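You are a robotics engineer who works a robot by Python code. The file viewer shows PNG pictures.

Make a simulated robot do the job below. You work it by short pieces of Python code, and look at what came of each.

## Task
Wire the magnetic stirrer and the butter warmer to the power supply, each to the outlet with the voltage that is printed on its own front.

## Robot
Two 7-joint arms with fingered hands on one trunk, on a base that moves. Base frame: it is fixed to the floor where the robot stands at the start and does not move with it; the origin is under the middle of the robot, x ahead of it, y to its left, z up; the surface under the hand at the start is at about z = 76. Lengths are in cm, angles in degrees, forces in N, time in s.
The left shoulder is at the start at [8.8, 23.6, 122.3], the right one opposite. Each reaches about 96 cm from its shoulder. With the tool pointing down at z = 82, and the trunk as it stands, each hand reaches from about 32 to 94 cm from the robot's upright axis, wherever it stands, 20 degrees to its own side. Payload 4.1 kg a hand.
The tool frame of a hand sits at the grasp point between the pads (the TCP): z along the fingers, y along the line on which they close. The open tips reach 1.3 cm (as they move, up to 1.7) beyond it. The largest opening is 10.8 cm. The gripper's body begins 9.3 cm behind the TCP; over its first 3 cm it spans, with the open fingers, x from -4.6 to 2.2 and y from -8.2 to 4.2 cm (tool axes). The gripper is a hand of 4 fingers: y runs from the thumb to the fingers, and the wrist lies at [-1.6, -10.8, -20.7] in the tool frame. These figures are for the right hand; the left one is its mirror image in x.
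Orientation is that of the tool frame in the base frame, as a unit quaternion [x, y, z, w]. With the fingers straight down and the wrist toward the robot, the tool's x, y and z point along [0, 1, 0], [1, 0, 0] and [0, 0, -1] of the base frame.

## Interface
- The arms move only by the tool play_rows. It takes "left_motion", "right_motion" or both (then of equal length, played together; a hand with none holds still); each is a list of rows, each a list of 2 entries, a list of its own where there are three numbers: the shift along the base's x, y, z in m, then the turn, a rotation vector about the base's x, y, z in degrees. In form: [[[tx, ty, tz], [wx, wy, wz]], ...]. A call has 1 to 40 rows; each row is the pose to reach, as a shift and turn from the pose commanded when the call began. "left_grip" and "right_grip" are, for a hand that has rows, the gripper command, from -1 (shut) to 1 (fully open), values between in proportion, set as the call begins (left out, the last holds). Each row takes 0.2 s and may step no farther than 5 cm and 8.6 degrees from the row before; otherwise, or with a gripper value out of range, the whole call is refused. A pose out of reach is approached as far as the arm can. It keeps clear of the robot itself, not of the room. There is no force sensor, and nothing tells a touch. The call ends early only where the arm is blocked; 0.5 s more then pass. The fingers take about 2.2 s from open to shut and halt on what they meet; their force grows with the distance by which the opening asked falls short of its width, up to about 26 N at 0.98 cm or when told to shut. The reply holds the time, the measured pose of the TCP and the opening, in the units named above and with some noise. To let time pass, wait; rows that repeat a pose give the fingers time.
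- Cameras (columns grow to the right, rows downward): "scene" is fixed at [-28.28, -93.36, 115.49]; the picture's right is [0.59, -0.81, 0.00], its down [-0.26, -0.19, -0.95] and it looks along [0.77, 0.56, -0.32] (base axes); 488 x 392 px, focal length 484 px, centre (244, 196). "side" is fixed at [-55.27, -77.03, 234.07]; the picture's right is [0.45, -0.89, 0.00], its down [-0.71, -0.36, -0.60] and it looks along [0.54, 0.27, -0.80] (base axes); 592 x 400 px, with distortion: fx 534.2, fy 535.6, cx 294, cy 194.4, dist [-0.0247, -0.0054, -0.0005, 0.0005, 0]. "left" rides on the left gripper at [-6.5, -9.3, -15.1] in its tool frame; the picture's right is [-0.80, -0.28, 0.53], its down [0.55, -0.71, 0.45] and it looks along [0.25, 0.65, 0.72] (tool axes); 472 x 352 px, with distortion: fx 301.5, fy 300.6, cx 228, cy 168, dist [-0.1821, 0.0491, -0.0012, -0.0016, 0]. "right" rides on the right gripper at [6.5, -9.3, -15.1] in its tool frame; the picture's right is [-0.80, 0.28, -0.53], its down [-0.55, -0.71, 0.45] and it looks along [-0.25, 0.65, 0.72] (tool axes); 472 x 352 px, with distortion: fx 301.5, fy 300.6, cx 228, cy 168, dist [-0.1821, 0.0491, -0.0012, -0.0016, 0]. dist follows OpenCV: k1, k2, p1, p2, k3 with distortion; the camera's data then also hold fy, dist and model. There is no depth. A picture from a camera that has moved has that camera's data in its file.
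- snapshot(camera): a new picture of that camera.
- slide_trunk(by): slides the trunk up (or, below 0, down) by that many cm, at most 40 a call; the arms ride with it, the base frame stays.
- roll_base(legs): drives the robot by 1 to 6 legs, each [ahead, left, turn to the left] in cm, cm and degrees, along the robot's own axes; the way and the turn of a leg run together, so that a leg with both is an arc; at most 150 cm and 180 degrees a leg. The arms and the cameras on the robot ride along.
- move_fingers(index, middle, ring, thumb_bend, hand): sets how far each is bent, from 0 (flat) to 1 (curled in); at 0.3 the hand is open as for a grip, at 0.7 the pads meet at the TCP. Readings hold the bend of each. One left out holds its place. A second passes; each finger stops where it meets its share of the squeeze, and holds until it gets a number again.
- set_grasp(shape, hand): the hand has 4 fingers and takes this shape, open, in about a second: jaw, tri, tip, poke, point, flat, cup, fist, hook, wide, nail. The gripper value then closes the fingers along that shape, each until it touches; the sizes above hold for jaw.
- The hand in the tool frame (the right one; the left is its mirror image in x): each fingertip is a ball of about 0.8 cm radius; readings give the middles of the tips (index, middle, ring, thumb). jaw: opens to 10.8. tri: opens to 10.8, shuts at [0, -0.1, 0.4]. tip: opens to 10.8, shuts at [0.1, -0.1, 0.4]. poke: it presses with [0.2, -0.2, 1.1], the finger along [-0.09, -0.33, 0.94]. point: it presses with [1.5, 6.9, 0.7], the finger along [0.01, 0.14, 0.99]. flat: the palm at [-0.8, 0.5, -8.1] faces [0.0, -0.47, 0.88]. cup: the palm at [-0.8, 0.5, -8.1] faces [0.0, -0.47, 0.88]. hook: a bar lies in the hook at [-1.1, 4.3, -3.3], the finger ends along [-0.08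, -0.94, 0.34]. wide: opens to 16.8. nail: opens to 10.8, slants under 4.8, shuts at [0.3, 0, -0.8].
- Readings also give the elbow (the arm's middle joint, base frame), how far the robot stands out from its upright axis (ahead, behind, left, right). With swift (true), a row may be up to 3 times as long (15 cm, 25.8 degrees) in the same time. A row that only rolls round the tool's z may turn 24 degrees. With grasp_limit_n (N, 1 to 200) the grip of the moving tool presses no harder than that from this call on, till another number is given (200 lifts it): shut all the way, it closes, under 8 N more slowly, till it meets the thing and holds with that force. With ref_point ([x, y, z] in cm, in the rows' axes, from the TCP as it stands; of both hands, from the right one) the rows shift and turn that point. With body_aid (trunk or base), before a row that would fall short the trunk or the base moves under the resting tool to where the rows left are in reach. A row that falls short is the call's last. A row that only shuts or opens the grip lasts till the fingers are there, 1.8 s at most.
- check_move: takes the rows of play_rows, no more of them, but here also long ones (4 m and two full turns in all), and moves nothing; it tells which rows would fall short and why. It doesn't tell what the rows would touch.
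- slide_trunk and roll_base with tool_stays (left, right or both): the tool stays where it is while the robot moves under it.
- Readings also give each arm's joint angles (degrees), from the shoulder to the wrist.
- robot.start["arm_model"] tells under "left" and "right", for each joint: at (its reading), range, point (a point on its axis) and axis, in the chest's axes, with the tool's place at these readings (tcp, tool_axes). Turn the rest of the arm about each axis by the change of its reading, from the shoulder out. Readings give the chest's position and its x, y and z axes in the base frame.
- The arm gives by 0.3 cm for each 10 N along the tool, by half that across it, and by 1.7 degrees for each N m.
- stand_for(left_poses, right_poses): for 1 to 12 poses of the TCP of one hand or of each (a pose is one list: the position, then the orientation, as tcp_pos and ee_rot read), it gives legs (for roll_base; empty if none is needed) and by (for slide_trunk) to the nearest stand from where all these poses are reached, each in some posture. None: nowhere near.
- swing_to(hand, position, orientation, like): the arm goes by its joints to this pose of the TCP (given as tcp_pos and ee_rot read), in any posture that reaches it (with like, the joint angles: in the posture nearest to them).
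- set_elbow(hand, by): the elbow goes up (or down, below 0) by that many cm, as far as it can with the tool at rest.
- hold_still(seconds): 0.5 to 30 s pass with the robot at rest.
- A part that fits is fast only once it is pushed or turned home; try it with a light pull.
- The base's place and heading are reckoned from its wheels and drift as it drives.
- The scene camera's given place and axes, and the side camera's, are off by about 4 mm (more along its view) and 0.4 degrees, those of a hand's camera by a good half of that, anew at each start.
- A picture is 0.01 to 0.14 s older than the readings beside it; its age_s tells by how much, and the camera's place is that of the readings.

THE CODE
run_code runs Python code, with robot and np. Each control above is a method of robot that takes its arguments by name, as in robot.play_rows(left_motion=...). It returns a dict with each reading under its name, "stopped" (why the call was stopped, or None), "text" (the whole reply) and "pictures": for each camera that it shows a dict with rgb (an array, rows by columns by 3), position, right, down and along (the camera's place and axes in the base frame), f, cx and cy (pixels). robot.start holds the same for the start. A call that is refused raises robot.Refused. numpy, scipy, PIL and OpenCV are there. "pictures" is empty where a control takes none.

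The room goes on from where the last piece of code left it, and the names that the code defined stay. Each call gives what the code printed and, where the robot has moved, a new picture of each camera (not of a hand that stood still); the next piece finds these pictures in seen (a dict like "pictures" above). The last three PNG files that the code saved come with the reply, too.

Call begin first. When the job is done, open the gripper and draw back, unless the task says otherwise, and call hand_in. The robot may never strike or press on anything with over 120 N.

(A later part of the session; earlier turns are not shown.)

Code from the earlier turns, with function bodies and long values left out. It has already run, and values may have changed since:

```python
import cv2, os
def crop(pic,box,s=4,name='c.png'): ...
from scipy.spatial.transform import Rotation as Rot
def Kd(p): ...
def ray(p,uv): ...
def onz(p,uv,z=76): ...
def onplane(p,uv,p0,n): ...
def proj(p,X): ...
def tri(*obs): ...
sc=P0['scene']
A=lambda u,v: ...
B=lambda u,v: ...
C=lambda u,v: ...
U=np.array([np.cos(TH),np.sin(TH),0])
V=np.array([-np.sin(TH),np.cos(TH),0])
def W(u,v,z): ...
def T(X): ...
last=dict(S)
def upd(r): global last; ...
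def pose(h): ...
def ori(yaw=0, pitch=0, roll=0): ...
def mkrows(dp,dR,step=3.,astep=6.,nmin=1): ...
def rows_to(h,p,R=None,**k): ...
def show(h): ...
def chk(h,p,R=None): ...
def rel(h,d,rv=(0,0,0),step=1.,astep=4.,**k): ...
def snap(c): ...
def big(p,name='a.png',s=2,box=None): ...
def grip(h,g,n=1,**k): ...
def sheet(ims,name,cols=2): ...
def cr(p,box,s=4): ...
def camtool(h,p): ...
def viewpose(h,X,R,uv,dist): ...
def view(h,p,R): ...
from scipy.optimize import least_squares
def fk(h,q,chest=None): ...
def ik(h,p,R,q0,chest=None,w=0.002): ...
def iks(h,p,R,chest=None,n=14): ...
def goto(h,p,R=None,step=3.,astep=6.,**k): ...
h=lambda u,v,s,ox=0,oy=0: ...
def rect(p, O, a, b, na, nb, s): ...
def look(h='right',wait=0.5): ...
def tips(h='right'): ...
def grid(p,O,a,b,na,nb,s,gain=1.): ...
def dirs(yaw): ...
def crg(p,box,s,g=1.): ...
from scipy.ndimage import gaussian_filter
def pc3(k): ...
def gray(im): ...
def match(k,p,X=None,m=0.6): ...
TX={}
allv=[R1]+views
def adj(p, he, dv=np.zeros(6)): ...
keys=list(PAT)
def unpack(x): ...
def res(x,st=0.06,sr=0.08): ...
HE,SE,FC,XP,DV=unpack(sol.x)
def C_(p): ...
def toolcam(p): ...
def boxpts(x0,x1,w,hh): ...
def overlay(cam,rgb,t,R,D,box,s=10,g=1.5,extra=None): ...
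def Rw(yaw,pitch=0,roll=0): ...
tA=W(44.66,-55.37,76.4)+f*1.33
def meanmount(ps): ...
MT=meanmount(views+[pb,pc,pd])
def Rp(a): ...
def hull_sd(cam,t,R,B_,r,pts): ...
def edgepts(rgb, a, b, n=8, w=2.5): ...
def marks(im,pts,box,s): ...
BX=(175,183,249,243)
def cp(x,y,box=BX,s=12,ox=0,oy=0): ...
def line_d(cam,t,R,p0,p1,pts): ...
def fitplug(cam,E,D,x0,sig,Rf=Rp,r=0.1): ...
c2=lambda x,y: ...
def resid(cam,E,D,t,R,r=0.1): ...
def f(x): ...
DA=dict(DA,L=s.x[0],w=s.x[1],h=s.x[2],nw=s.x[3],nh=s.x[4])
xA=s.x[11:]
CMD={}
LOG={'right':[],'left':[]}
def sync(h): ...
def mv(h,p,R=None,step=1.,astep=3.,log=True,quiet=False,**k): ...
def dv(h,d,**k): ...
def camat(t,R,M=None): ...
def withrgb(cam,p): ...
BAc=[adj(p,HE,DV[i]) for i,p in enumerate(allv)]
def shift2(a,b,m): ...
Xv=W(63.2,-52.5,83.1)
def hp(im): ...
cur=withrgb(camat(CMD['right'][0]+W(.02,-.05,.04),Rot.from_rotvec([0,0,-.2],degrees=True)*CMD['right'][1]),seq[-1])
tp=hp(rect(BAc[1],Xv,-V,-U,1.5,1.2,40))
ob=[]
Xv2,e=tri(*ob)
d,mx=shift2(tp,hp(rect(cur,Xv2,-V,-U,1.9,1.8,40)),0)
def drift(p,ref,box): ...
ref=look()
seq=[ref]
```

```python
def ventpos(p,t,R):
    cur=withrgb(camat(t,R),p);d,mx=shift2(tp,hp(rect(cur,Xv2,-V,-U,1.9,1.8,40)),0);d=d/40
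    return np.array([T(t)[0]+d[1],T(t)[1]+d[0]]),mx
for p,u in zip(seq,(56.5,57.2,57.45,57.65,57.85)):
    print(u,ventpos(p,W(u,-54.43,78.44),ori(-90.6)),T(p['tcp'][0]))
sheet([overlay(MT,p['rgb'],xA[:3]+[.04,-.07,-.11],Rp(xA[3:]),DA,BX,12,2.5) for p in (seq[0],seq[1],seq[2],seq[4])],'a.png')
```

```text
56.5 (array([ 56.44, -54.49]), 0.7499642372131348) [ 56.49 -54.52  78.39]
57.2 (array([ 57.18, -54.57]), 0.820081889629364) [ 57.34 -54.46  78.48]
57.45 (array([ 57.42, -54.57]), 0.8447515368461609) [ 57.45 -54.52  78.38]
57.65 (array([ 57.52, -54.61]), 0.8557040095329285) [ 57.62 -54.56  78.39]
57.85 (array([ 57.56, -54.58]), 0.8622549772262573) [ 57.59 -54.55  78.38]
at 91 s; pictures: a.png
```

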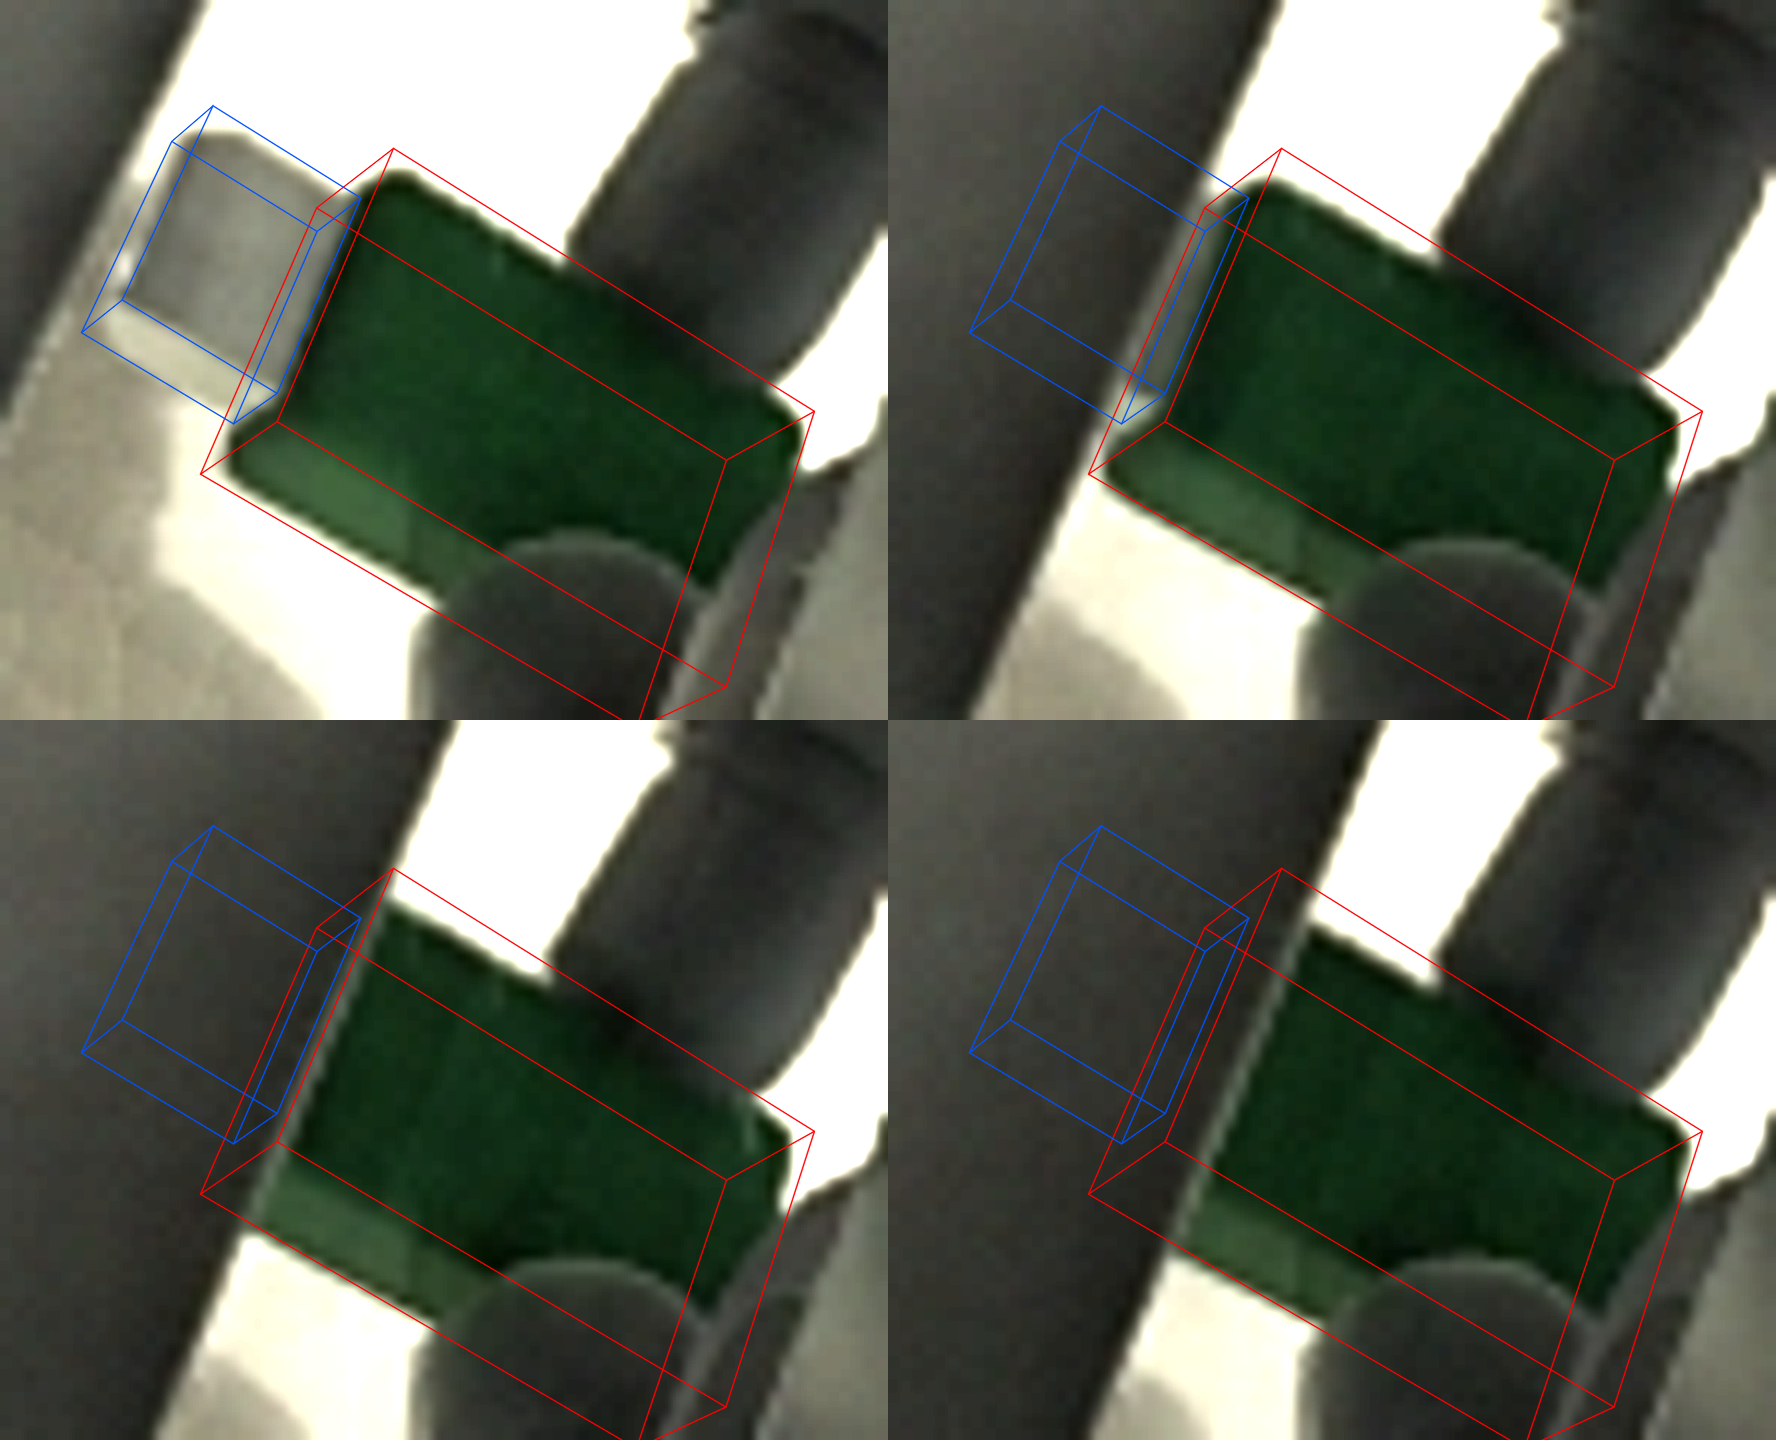

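```python
mv('right',W(56.2,-54.43,78.44),step=0.4);p1=look();print(ventpos(p1,*CMD['right']))
def autoedges(cam,rgb,x,D,segs,w=1.6):
    t=x[:3];R=Rp(x[3:]);E=[]
    for kind,a,b,n in segs:
        uv=proj(cam,t+R.apply(np.array([a,b],float)));E.append((kind,edgepts(rgb,uv[0],uv[1],n,w)))
    return E
def segsA(D):
    w,hh,nw,nh=D['w']/2-.04,D['h']/2-.04,D['nw']/2-.02,D['nh']/2-.02
    return [('body',[-.2,-w,hh],[-.75,-w,hh],6),('body',[-2.35,-w,hh],[-2.5,-w,hh],2),('body',[-.2,w,-hh],[-1.1,w,-hh],8),('nose',[.2,-nw,nh],[.7,-nw,nh],6),('root',[0,-.5,nh],[0,.5,nh],8),('noseedge',[.2,nw,nh],[.75,nw,nh],6),('body',[-D['L']+.04,-.65,hh],[-D['L']+.04,-.3,hh],3)]
def fit2(p,x0,D,segs,y0,sy=0.015,sa=(4,2,2)):
    x=np.array(x0,float)
    for it in range(2):
        E=autoedges(MT,p['rgb'],x,D,segs)
        s=least_squares(lambda x:np.r_[resid(MT,E,D,x[:3],Rp(x[3:])),(x[1]-np.tan(np.radians(-x[3]))*(x[0]-.15)-y0)/sy,(x[3:]-x0[3:])/sa],x);x=s.x
    tip=x[:3]+Rp(x[3:]).apply([D['nl'],0,0])
    print('plug',x,'tip',tip,'rms',np.sqrt(np.mean(s.fun**2)));return x,tip,marks(overlay(MT,p['rgb'],x[:3],Rp(x[3:]),D,BX,12,2),np.vstack([e[1] for e in E]),BX,12)
x00=np.array([2.06,.1,-.35,0.5,0,-1])
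a,_,o1=fit2(ref,x00,DA,segsA(DA),0.1);b,tipA,o2=fit2(p1,x00+[.04,-.06,0,2,0,0],DA,segsA(DA),0.1)
sheet([o1,o2],'a.png')
```

```text
right cmd [ 56.2  -54.43  78.44] err [-0.02 -0.11  0.06 -0.22 -0.14  0.16] w 1.28 [ 0.29  1.39 -0.79  0.07 -1.26 -0.92]
(array([ 56.14, -54.62]), 0.7274008989334106)
plug [ 2.06  0.1  -0.35  0.13 -1.59  0.1 ] tip [ 2.96  0.1  -0.32] rms 0.5234985687113324
plug [ 2.05  0.09 -0.32  0.34 -1.38 -1.11] tip [ 2.95  0.09 -0.3 ] rms 0.5609547270596552
at 93 s; pictures: scene, right, side, a.png
```

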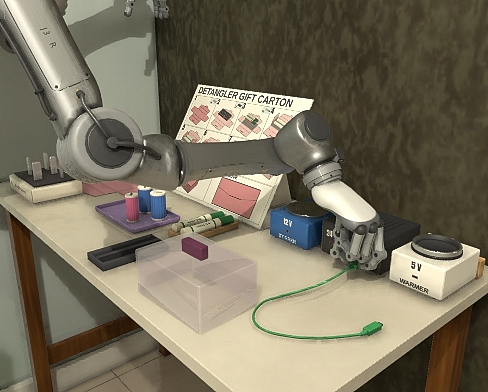

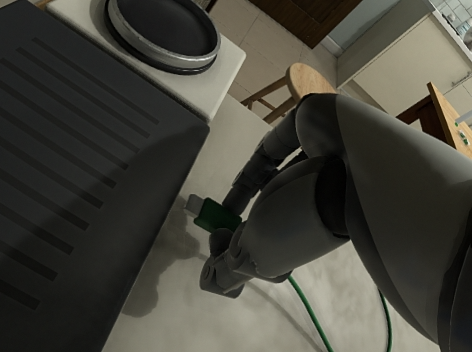

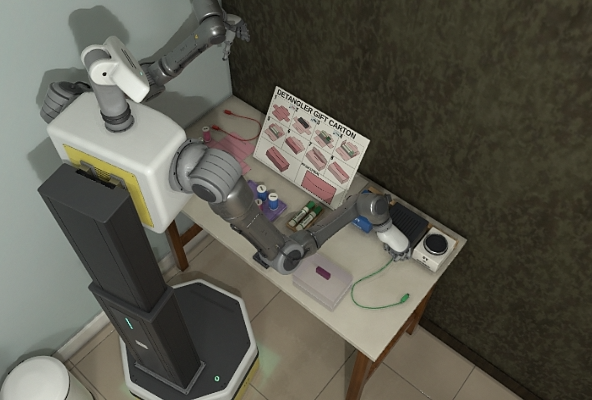

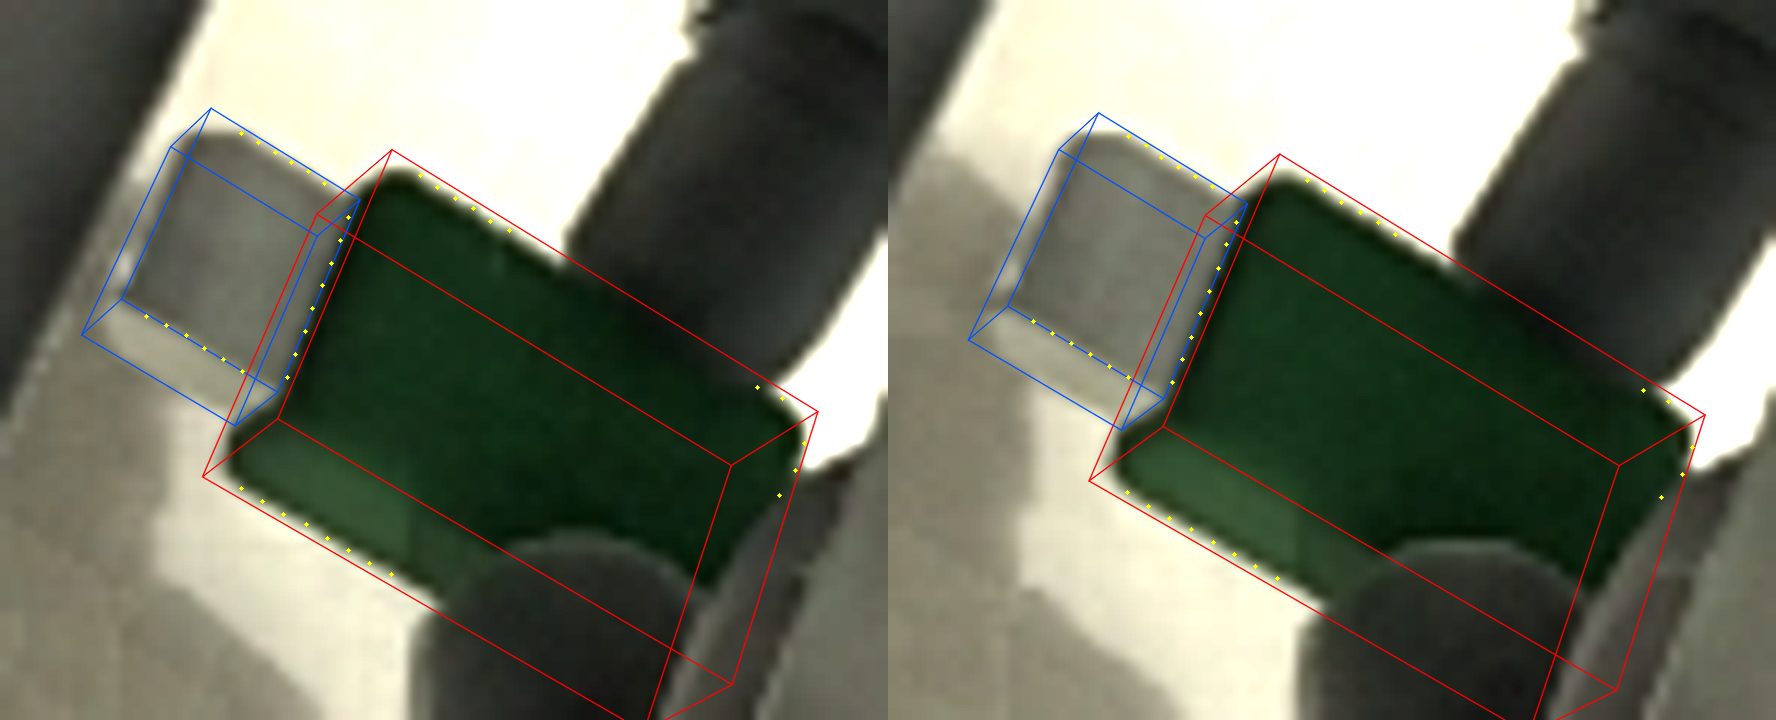

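```python
def probe(h='right',refp=None):
    p=look(h);v,mx=ventpos(p,*CMD[h]);a=drift(p,refp,(212,226,236,250))[0];b=drift(p,refp,(226,192,246,218))[0];c=drift(p,refp,(228,208,244,226))[0]
    print('cmd',T(CMD[h][0]),'vent',v,'read',T(p['tcp'][0]),'thumb',a,'index',b,'rear',c);return p
seq=[]
for u in np.arange(56.5,57.51,0.1):
    mv('right',W(u,-54.43,78.44),log=False,quiet=True);seq.append(probe('right',p1))
sheet([crg(p,(175,183,249,243),6,2) for p in seq],'a.png',4)
```

```text
cmd [ 56.5  -54.43  78.44] vent [ 56.43 -54.55] read [ 56.53 -54.54  78.49] thumb [-0.02 -0.  ] index [ 0.03 -0.04] rear [ 0.02 -0.04]
cmd [ 56.6  -54.43  78.44] vent [ 56.43 -54.54] read [ 56.53 -54.53  78.49] thumb [-0.01 -0.01] index [ 0.02 -0.04] rear [ 0.02 -0.03]
cmd [ 56.7  -54.43  78.44] vent [ 56.71 -54.53] read [ 56.82 -54.53  78.36] thumb [-0.02 -0.01] index [ 0.01 -0.04] rear [ 0.01 -0.04]
cmd [ 56.8  -54.43  78.44] vent [ 56.82 -54.63] read [ 56.83 -54.55  78.42] thumb [-0.04  0.01] index [ 0.02 -0.03] rear [ 0.02 -0.01]
cmd [ 56.9  -54.43  78.44] vent [ 56.89 -54.58] read [ 56.95 -54.54  78.43] thumb [-0.03  0.01] index [ 0.01 -0.02] rear [-0.   -0.01]
cmd [ 57.   -54.43  78.44] vent [ 56.97 -54.68] read [ 57.11 -54.62  78.6 ] thumb [-0.01 -0.08] index [-0.07 -0.12] rear [-0.07 -0.06]
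cmd [ 57.1  -54.43  78.44] vent [ 57.09 -54.57] read [ 57.17 -54.49  78.4 ] thumb [-0.03 -0.12] index [-0.09 -0.13] rear [-0.09 -0.06]
cmd [ 57.2  -54.43  78.44] vent [ 57.18 -54.56] read [ 57.1  -54.46  78.41] thumb [-0.02 -0.18] index [-0.07 -0.18] rear [-0.02 -0.12]
cmd [ 57.3  -54.43  78.44] vent [ 57.3  -54.66] read [ 57.37 -54.63  78.47] thumb [-0.09 -0.36] index [-1.97 -1.77] rear [-1.57 -1.25]
cmd [ 57.4  -54.43  78.44] vent [ 57.4  -54.55] read [ 57.56 -54.57  78.34] thumb [-0.1  -0.45] index [-2.01 -1.87] rear [-1.58 -1.34]
cmd [ 57.5  -54.43  78.44] vent [ 57.49 -54.64] read [ 57.4  -54.59  78.47] thumb [-0.1  -0.47] index [-2.   -1.92] rear [-1.5  -1.44]
at 107 s; pictures: scene, right, side, a.png
```

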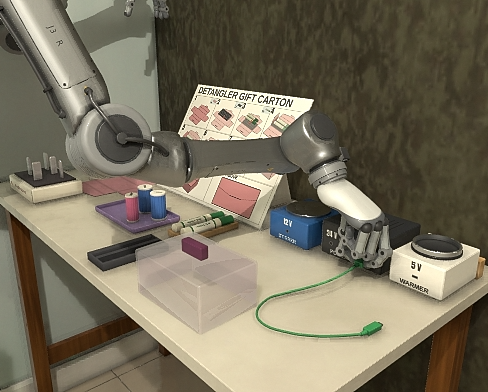

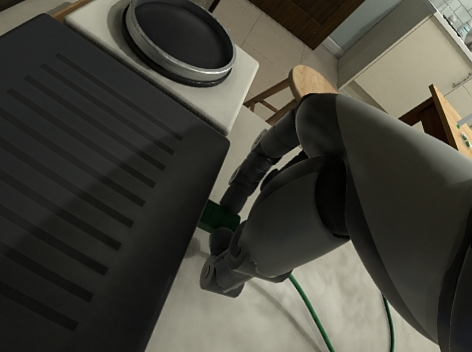

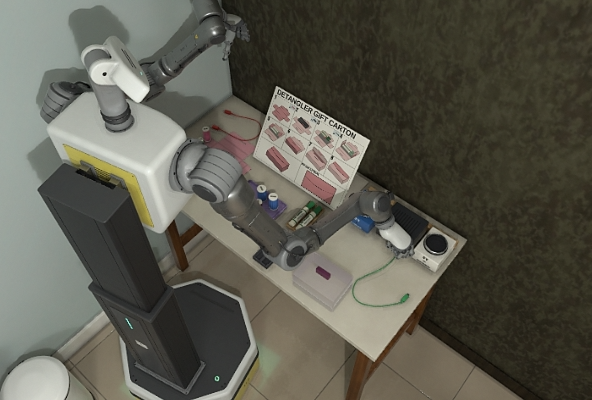

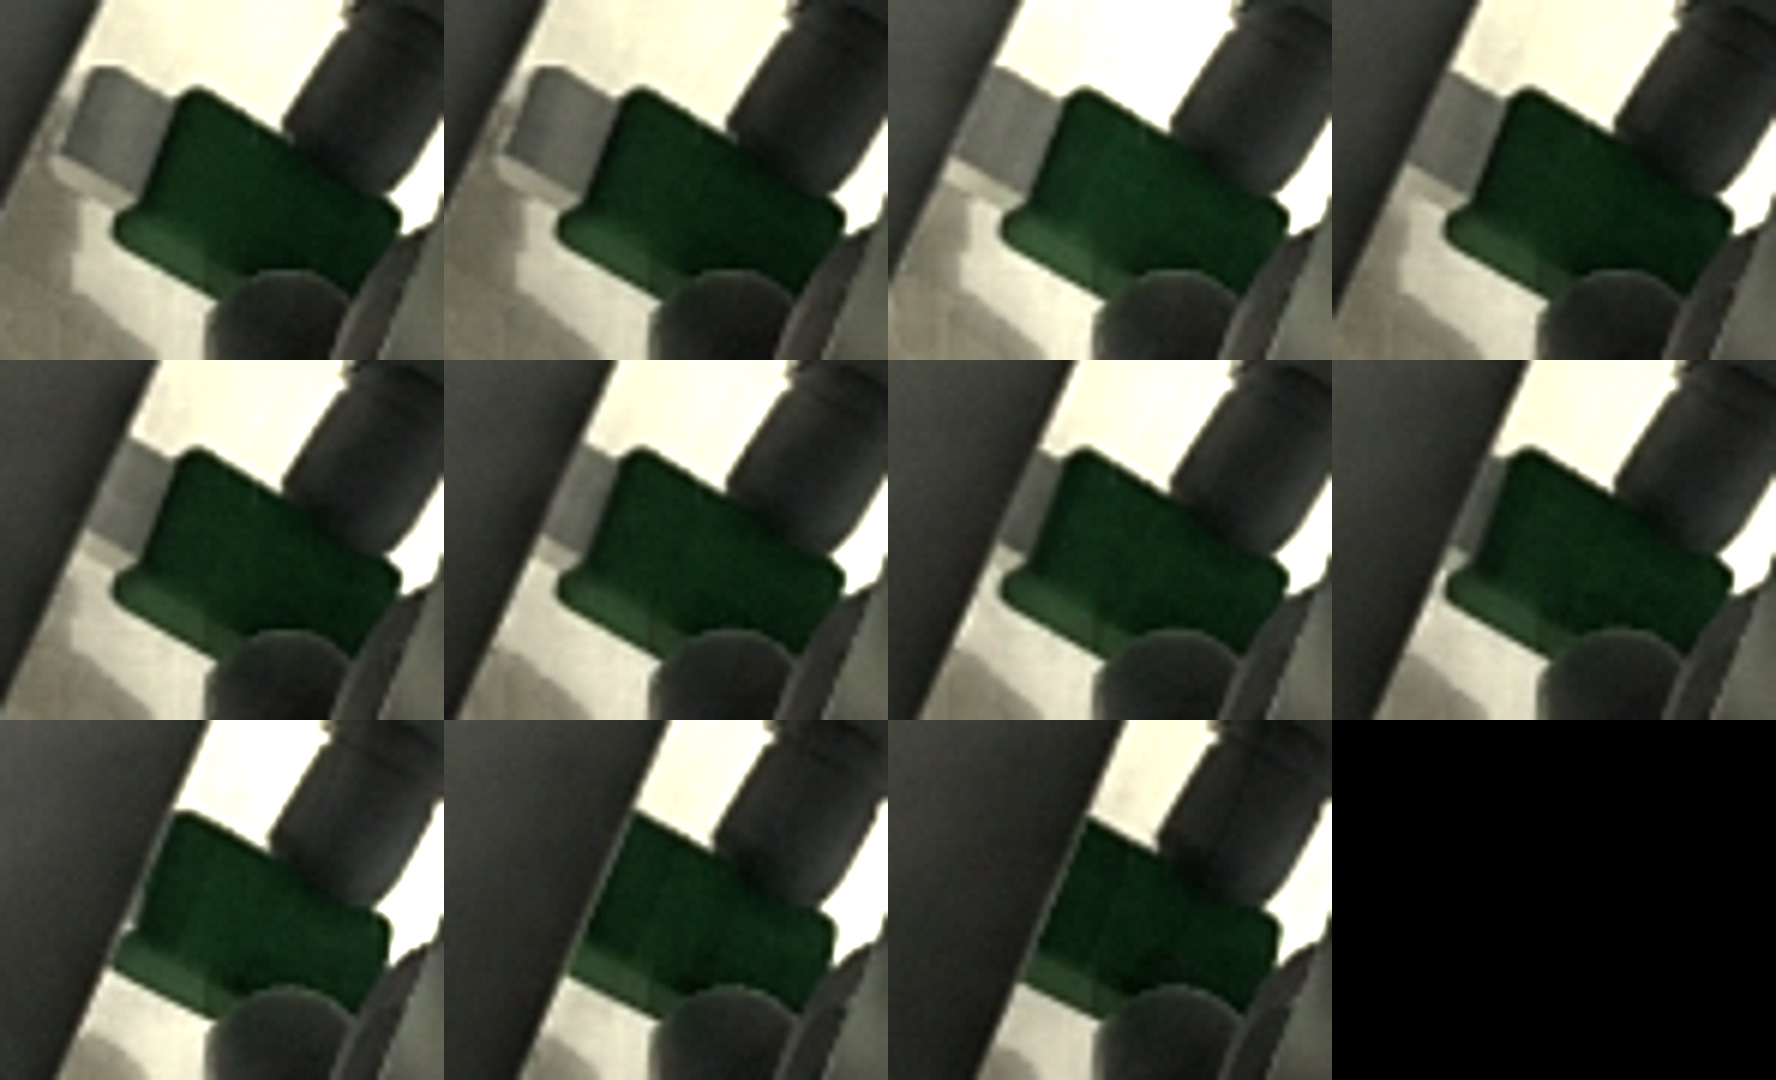

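```python
seq=[]
for u,v in [(57.5,-54.28),(57.7,-54.28),(57.9,-54.28),(58.1,-54.28)]:
    mv('right',W(u,v,78.44),log=False,quiet=True);seq.append(probe('right',p1))
sheet([crg(p,(175,183,249,243),6,2) for p in seq],'a.png',4)
```

```text
cmd [ 57.5  -54.28  78.44] vent [ 57.48 -54.44] read [ 57.5  -54.42  78.4 ] thumb [ 0.17 -0.56] index [-1.95 -2.  ] rear [-1.18 -1.58]
cmd [ 57.7  -54.28  78.44] vent [ 57.53 -54.52] read [ 57.66 -54.29  78.5 ] thumb [ 0.19 -0.59] index [-1.88 -2.09] rear [-0.99 -1.85]
cmd [ 57.9  -54.28  78.44] vent [ 57.61 -54.52] read [ 57.67 -54.54  78.4 ] thumb [ 0.25 -0.67] index [-1.86 -2.12] rear [-0.94 -2.01]
cmd [ 58.1  -54.28  78.44] vent [ 57.69 -54.43] read [ 57.72 -54.44  78.55] thumb [ 0.15 -0.54] index [-0.24 -1.37] rear [ 0.67 -1.27]
at 112 s; pictures: scene, side, a.png
```

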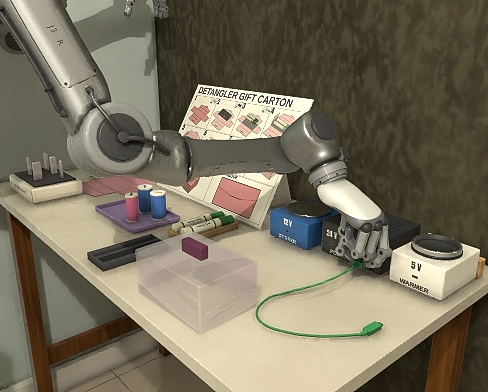

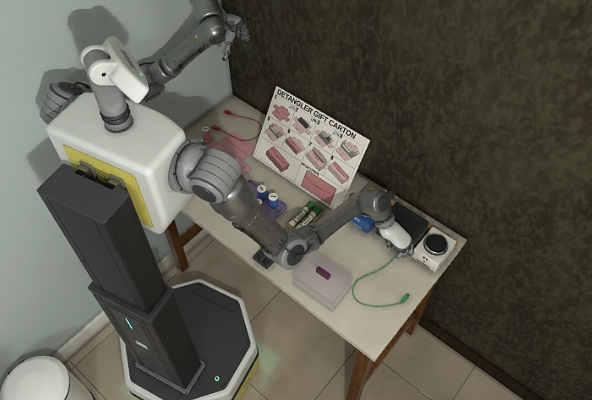

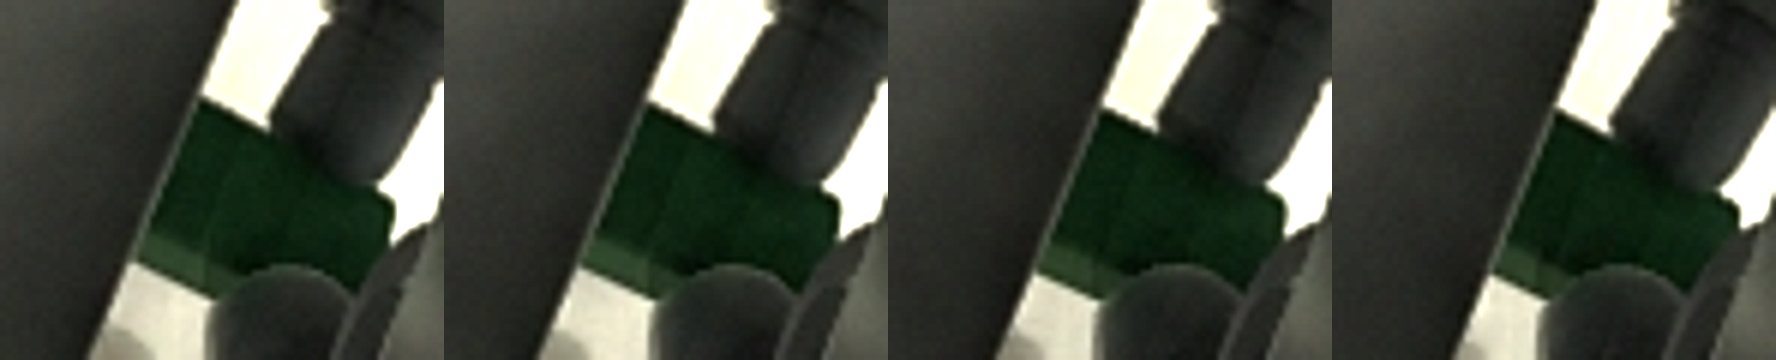

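```python
for p in seq: print(T((p['tcp'][1]*CMD['right'][1].inv()).as_rotvec(degrees=True)),'far bg',drift(p,p1,(250,12,400,60)),'warmer',drift(p,seq[0],(150,20,250,110))[0],p['tips'][[0,3]].ravel())
print(last['right_joint angles'],last['chest position'],last['chest axes'],last['right_width'])
sheet([crg(seq[-1],(130,90,330,310),4,2),cr(snap('scene'),(320,200,420,310),8)],'a.png')
mv('right',W(57.0,-54.43,78.44),log=False,quiet=True,step=.4);p2=probe('right',p1);print(last['right_joint angles'],last['chest position'],last['chest axes'],last['right_width'])
```

```text
[-0.22 -0.14  0.16] far bg (array([1.18, 0.87], dtype=float32), 0.9937164187431335) warmer [0. 0.] [ 0.36  1.48 -0.79  0.07 -1.26 -0.92]
[-0.23 -0.02  0.16] far bg (array([1.14, 0.92], dtype=float32), 0.9950392842292786) warmer [-0.13  1.3 ] [ 0.36  1.48 -0.79  0.07 -1.26 -0.92]
[-0.11 -0.01 -0.07] far bg (array([1.  , 0.28], dtype=float32), 0.9919520020484924) warmer [1.16 1.06] [ 0.36  1.48 -0.79  0.07 -1.26 -0.92]
[-0.13  0.1  -0.18] far bg (array([0.9 , 0.18], dtype=float32), 0.9928392171859741) warmer [2.47 1.04] [ 0.3   1.41 -0.75  0.07 -1.26 -0.92]
[8.6, 20.2, 17.9, 70.4, -20.7, -82.1, 87.6] [0.41, -0.2, 135.82] [[1.0, -0.0001, -0.0024], [0.0001, 1.0, 0.0011], [0.0024, -0.0011, 1.0]] 1.25
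cmd [ 57.   -54.43  78.44] vent [ 57.05 -54.53] read [ 57.1  -54.43  78.51] thumb [-0.06 -0.38] index [-0.52 -0.66] rear [-0.2 -0.8]
[7.5, 19.8, 18.2, 72.2, -20.8, -82.4, 87.2] [0.46, -0.19, 135.89] [[1.0, 0.0, -0.0037], [0.0, 1.0, 0.0014], [0.0037, -0.0014, 1.0]] 1.23
at 114 s; pictures: scene, right, side, a.png
```

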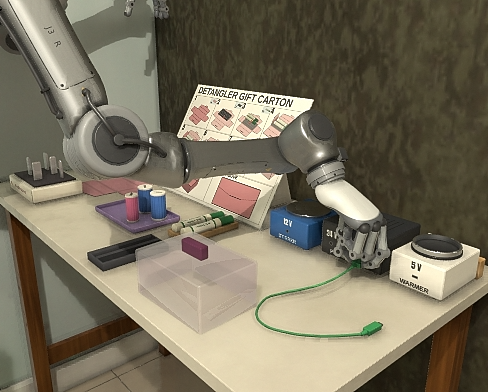

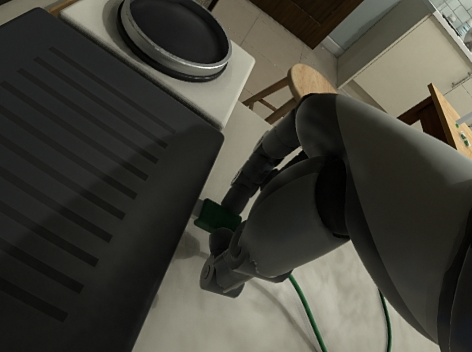

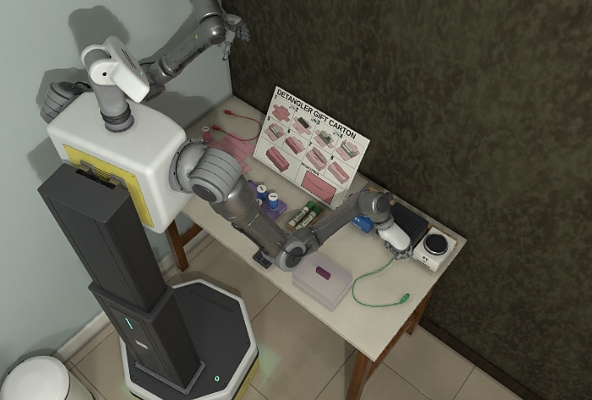

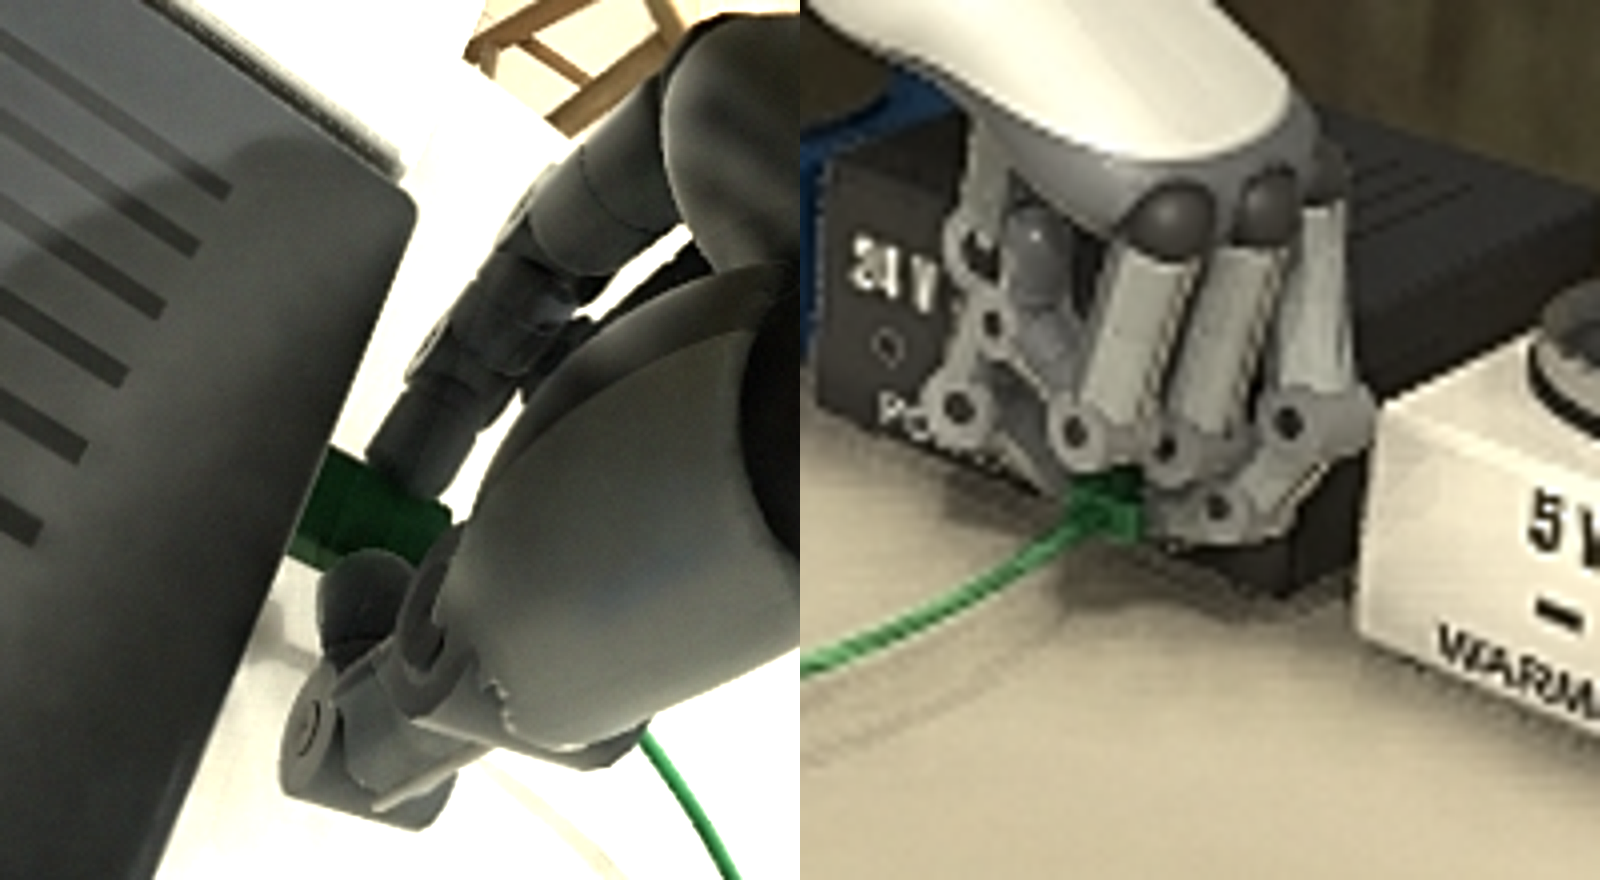

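```python
sca=adj(sc,SE)
for k in keys:
    if k not in TX: TX[k]=pc3(k)
OBS=[]
for k in keys:
    m=match(k,sca,X=XP[k],m=1.0)
    if m and m[1]>0.7: OBS.append((k,m[0]));print(k,np.round(m[2],2),round(m[1],2),end='; ')
s=least_squares(lambda x:np.r_[((proj(adj(sc,x),np.array([XP[k] for k,_ in OBS]))-np.array([uv for _,uv in OBS]))/0.2).ravel(),x[:3]/.5,x[3:]/.4],SE,loss='soft_l1')
SE=s.x;print('\n',SE,np.sqrt(np.mean(s.fun**2)));SC=adj(sc,SE)
x3,tipA,o3=fit2(p2,x00,DA,segsA(DA)[:3]+segsA(DA)[4:5]+segsA(DA)[6:],0.1)
ss=[snap('scene') for i in range(3)];avg=np.mean([a['rgb'] for a in ss],0).astype(np.uint8)
t,R=W(57.05,-54.53,78.46),ori(-90.6)
o1=overlay(SC,avg,t+R.apply(x3[:3]),R*Rp(x3[3:]),DA,(338,250,378,280),22,1.8,extra=np.array([XP['sA']]))
o0=overlay(SC,sc['rgb'],tA+W(0.03,0.05,0),Rw(7.5),DA,(292,288,332,318),22,1.3)
o4=overlay(SC,sc['rgb'],t+R.apply(x3[:3]),R*Rp(x3[3:]),DA,(338,250,378,280),22,1.8,extra=np.array([XP['sA'],XP['s12']]))
sheet([o1,o0,o4,o3],'a.png')
```

```text
t24 [ 0.03 -0.01] 0.89; t12 [ 0.03 -0.01] 0.9; t5 [ 0.04 -0.02] 0.93; s24 [ 0.01 -0.05] 0.8; s12 [ 0.03 -0.03] 0.73; sA [ 0.02 -0.01] 0.8; pow [ 0.03 -0.01] 0.73; sup [ 0.04 -0.01] 0.82; w5 [0. 0.] 0.96; sC [-0.03 -0.01] 0.99; war [0.01 0.  ] 0.84; mer [-0.01 -0.  ] 0.84; st12 [ 0.03 -0.04] 0.91; sst [-0.   -0.08] 0.91; sti [0.11 0.  ] 0.7; 
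 [ 0.41 -0.14 -0.22  0.06  0.31 -0.15] 0.5481122700445638
plug [ 2.03  0.01 -0.33  2.99 -1.26  1.76] tip [ 2.93 -0.04 -0.31] rms 0.5506162945276094
at 114 s; pictures: a.png
```

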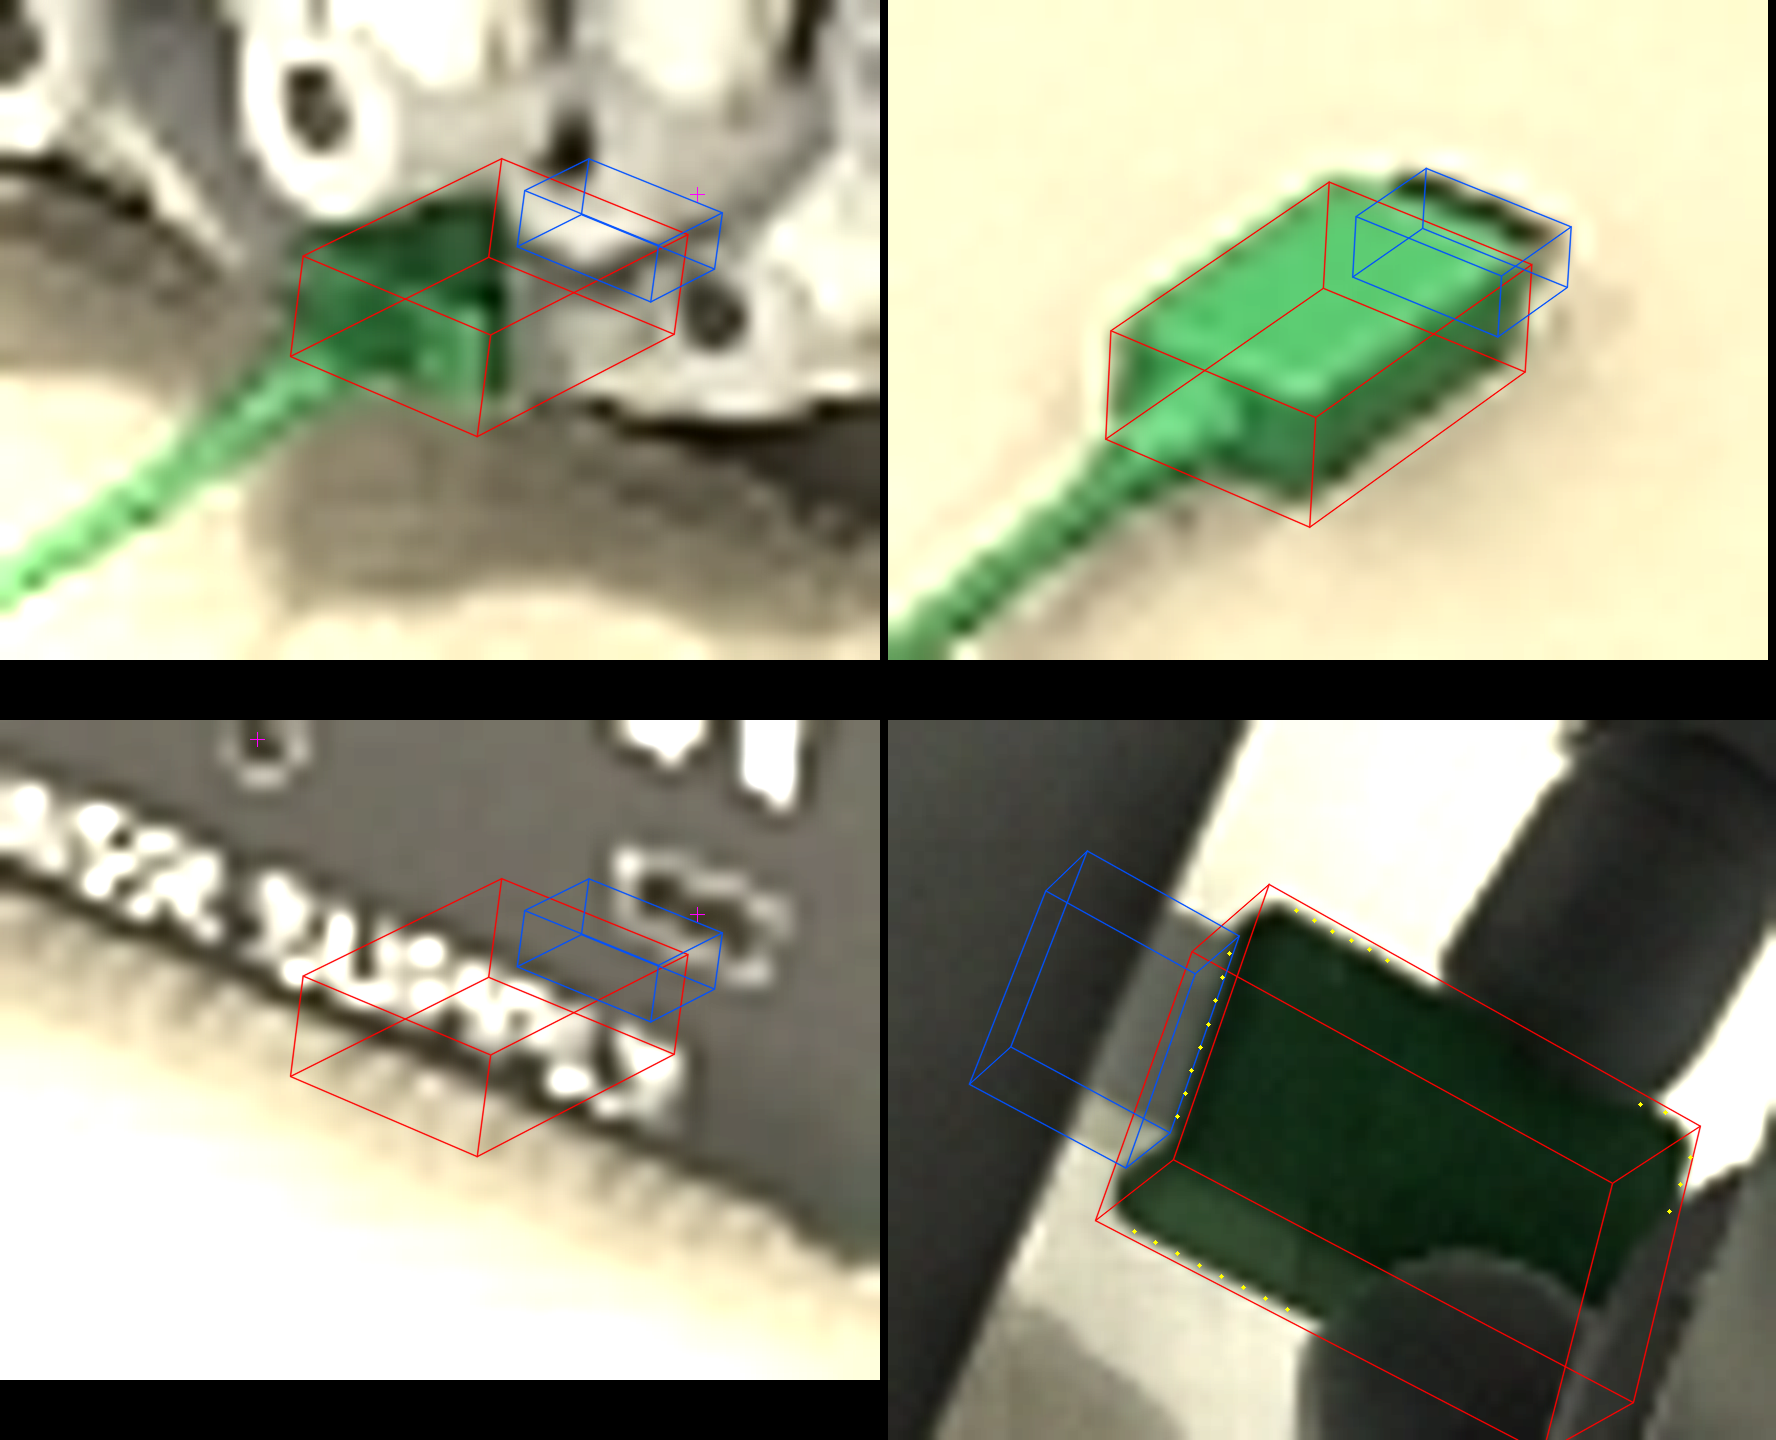

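```python
def attempt(v,z,us=(57.3,57.6,57.8),back=56.9,R=None):
    p=CMD['right'][0]
    if T(p)[0]>back+.01: mv('right',W(back,T(p)[1],p[2]),step=.4,log=False,quiet=True)
    mv('right',W(back,v,z),R,log=False,quiet=True);out=[]
    for u in us:
        mv('right',W(u,v,z),step=.15,log=False,quiet=True);out.append(probe('right',p1))
    return out
seq=attempt(-54.51,78.33,R=ori(-94))
sheet([crg(p,(175,183,249,243),6,2) for p in seq],'a.png',4)
```

```text
cmd [ 57.3  -54.51  78.33] vent [ 57.32 -54.65] read [ 57.34 -54.55  78.42] thumb [-0.05 -0.31] index [-0.52 -0.59] rear [-0.2  -0.77]
cmd [ 57.6  -54.51  78.33] vent [ 57.58 -54.67] read [ 57.57 -54.69  78.32] thumb [-0.14 -0.3 ] index [-0.5  -0.69] rear [-0.04 -0.83]
cmd [ 57.8  -54.51  78.33] vent [ 57.68 -54.71] read [ 57.77 -54.57  78.48] thumb [-0.13 -0.24] index [-0.44 -1.33] rear [ 0.09 -0.95]
at 120 s; pictures: scene, right, side, a.png
```

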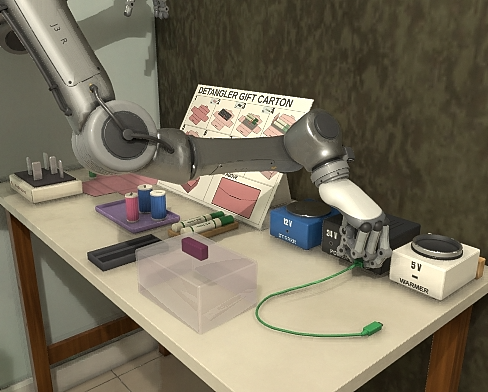

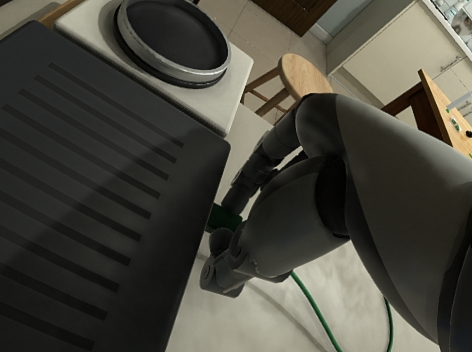

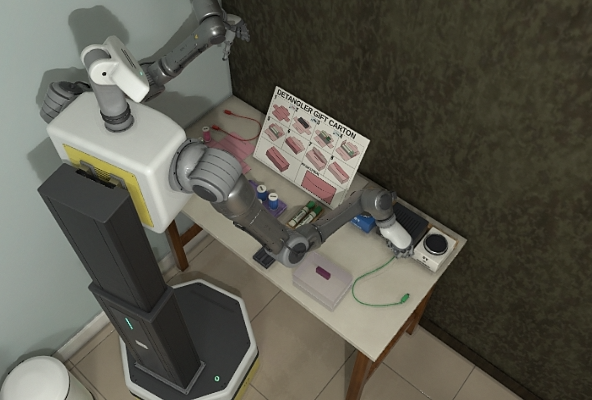

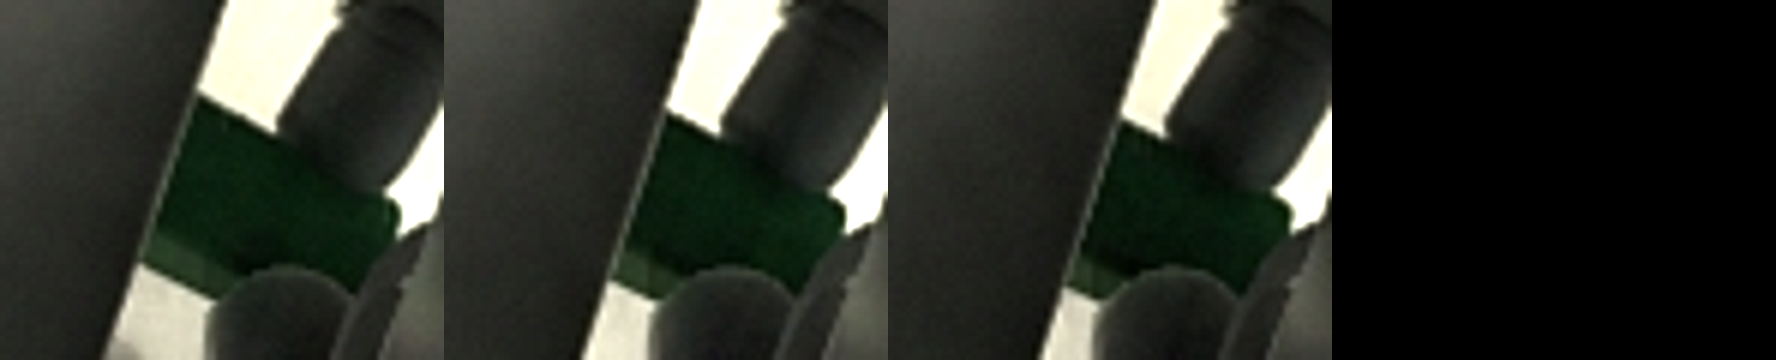

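```python
seq=[]
for u in (58.0,58.2):
    mv('right',W(u,-54.51,78.33),log=False,quiet=True);seq.append(probe('right',p1));print(last['chest axes'][0],last['right_width'])
sheet([crg(p,(175,183,249,243),6,2) for p in seq],'a.png',4)
```

```text
cmd [ 58.   -54.51  78.33] vent [ 57.81 -54.68] read [ 57.84 -54.51  78.45] thumb [-0.17 -0.19] index [-0.39 -1.27] rear [ 0.09 -0.93]
[1.0, 0.0, -0.0032] 1.2
cmd [ 58.2  -54.51  78.33] vent [ 57.92 -54.69] read [ 57.91 -54.52  78.44] thumb [-0.12 -0.18] index [-0.29 -1.28] rear [ 0.38 -1.08]
[1.0, 0.0, -0.003] 1.2
at 122 s; pictures: scene, side, a.png
```

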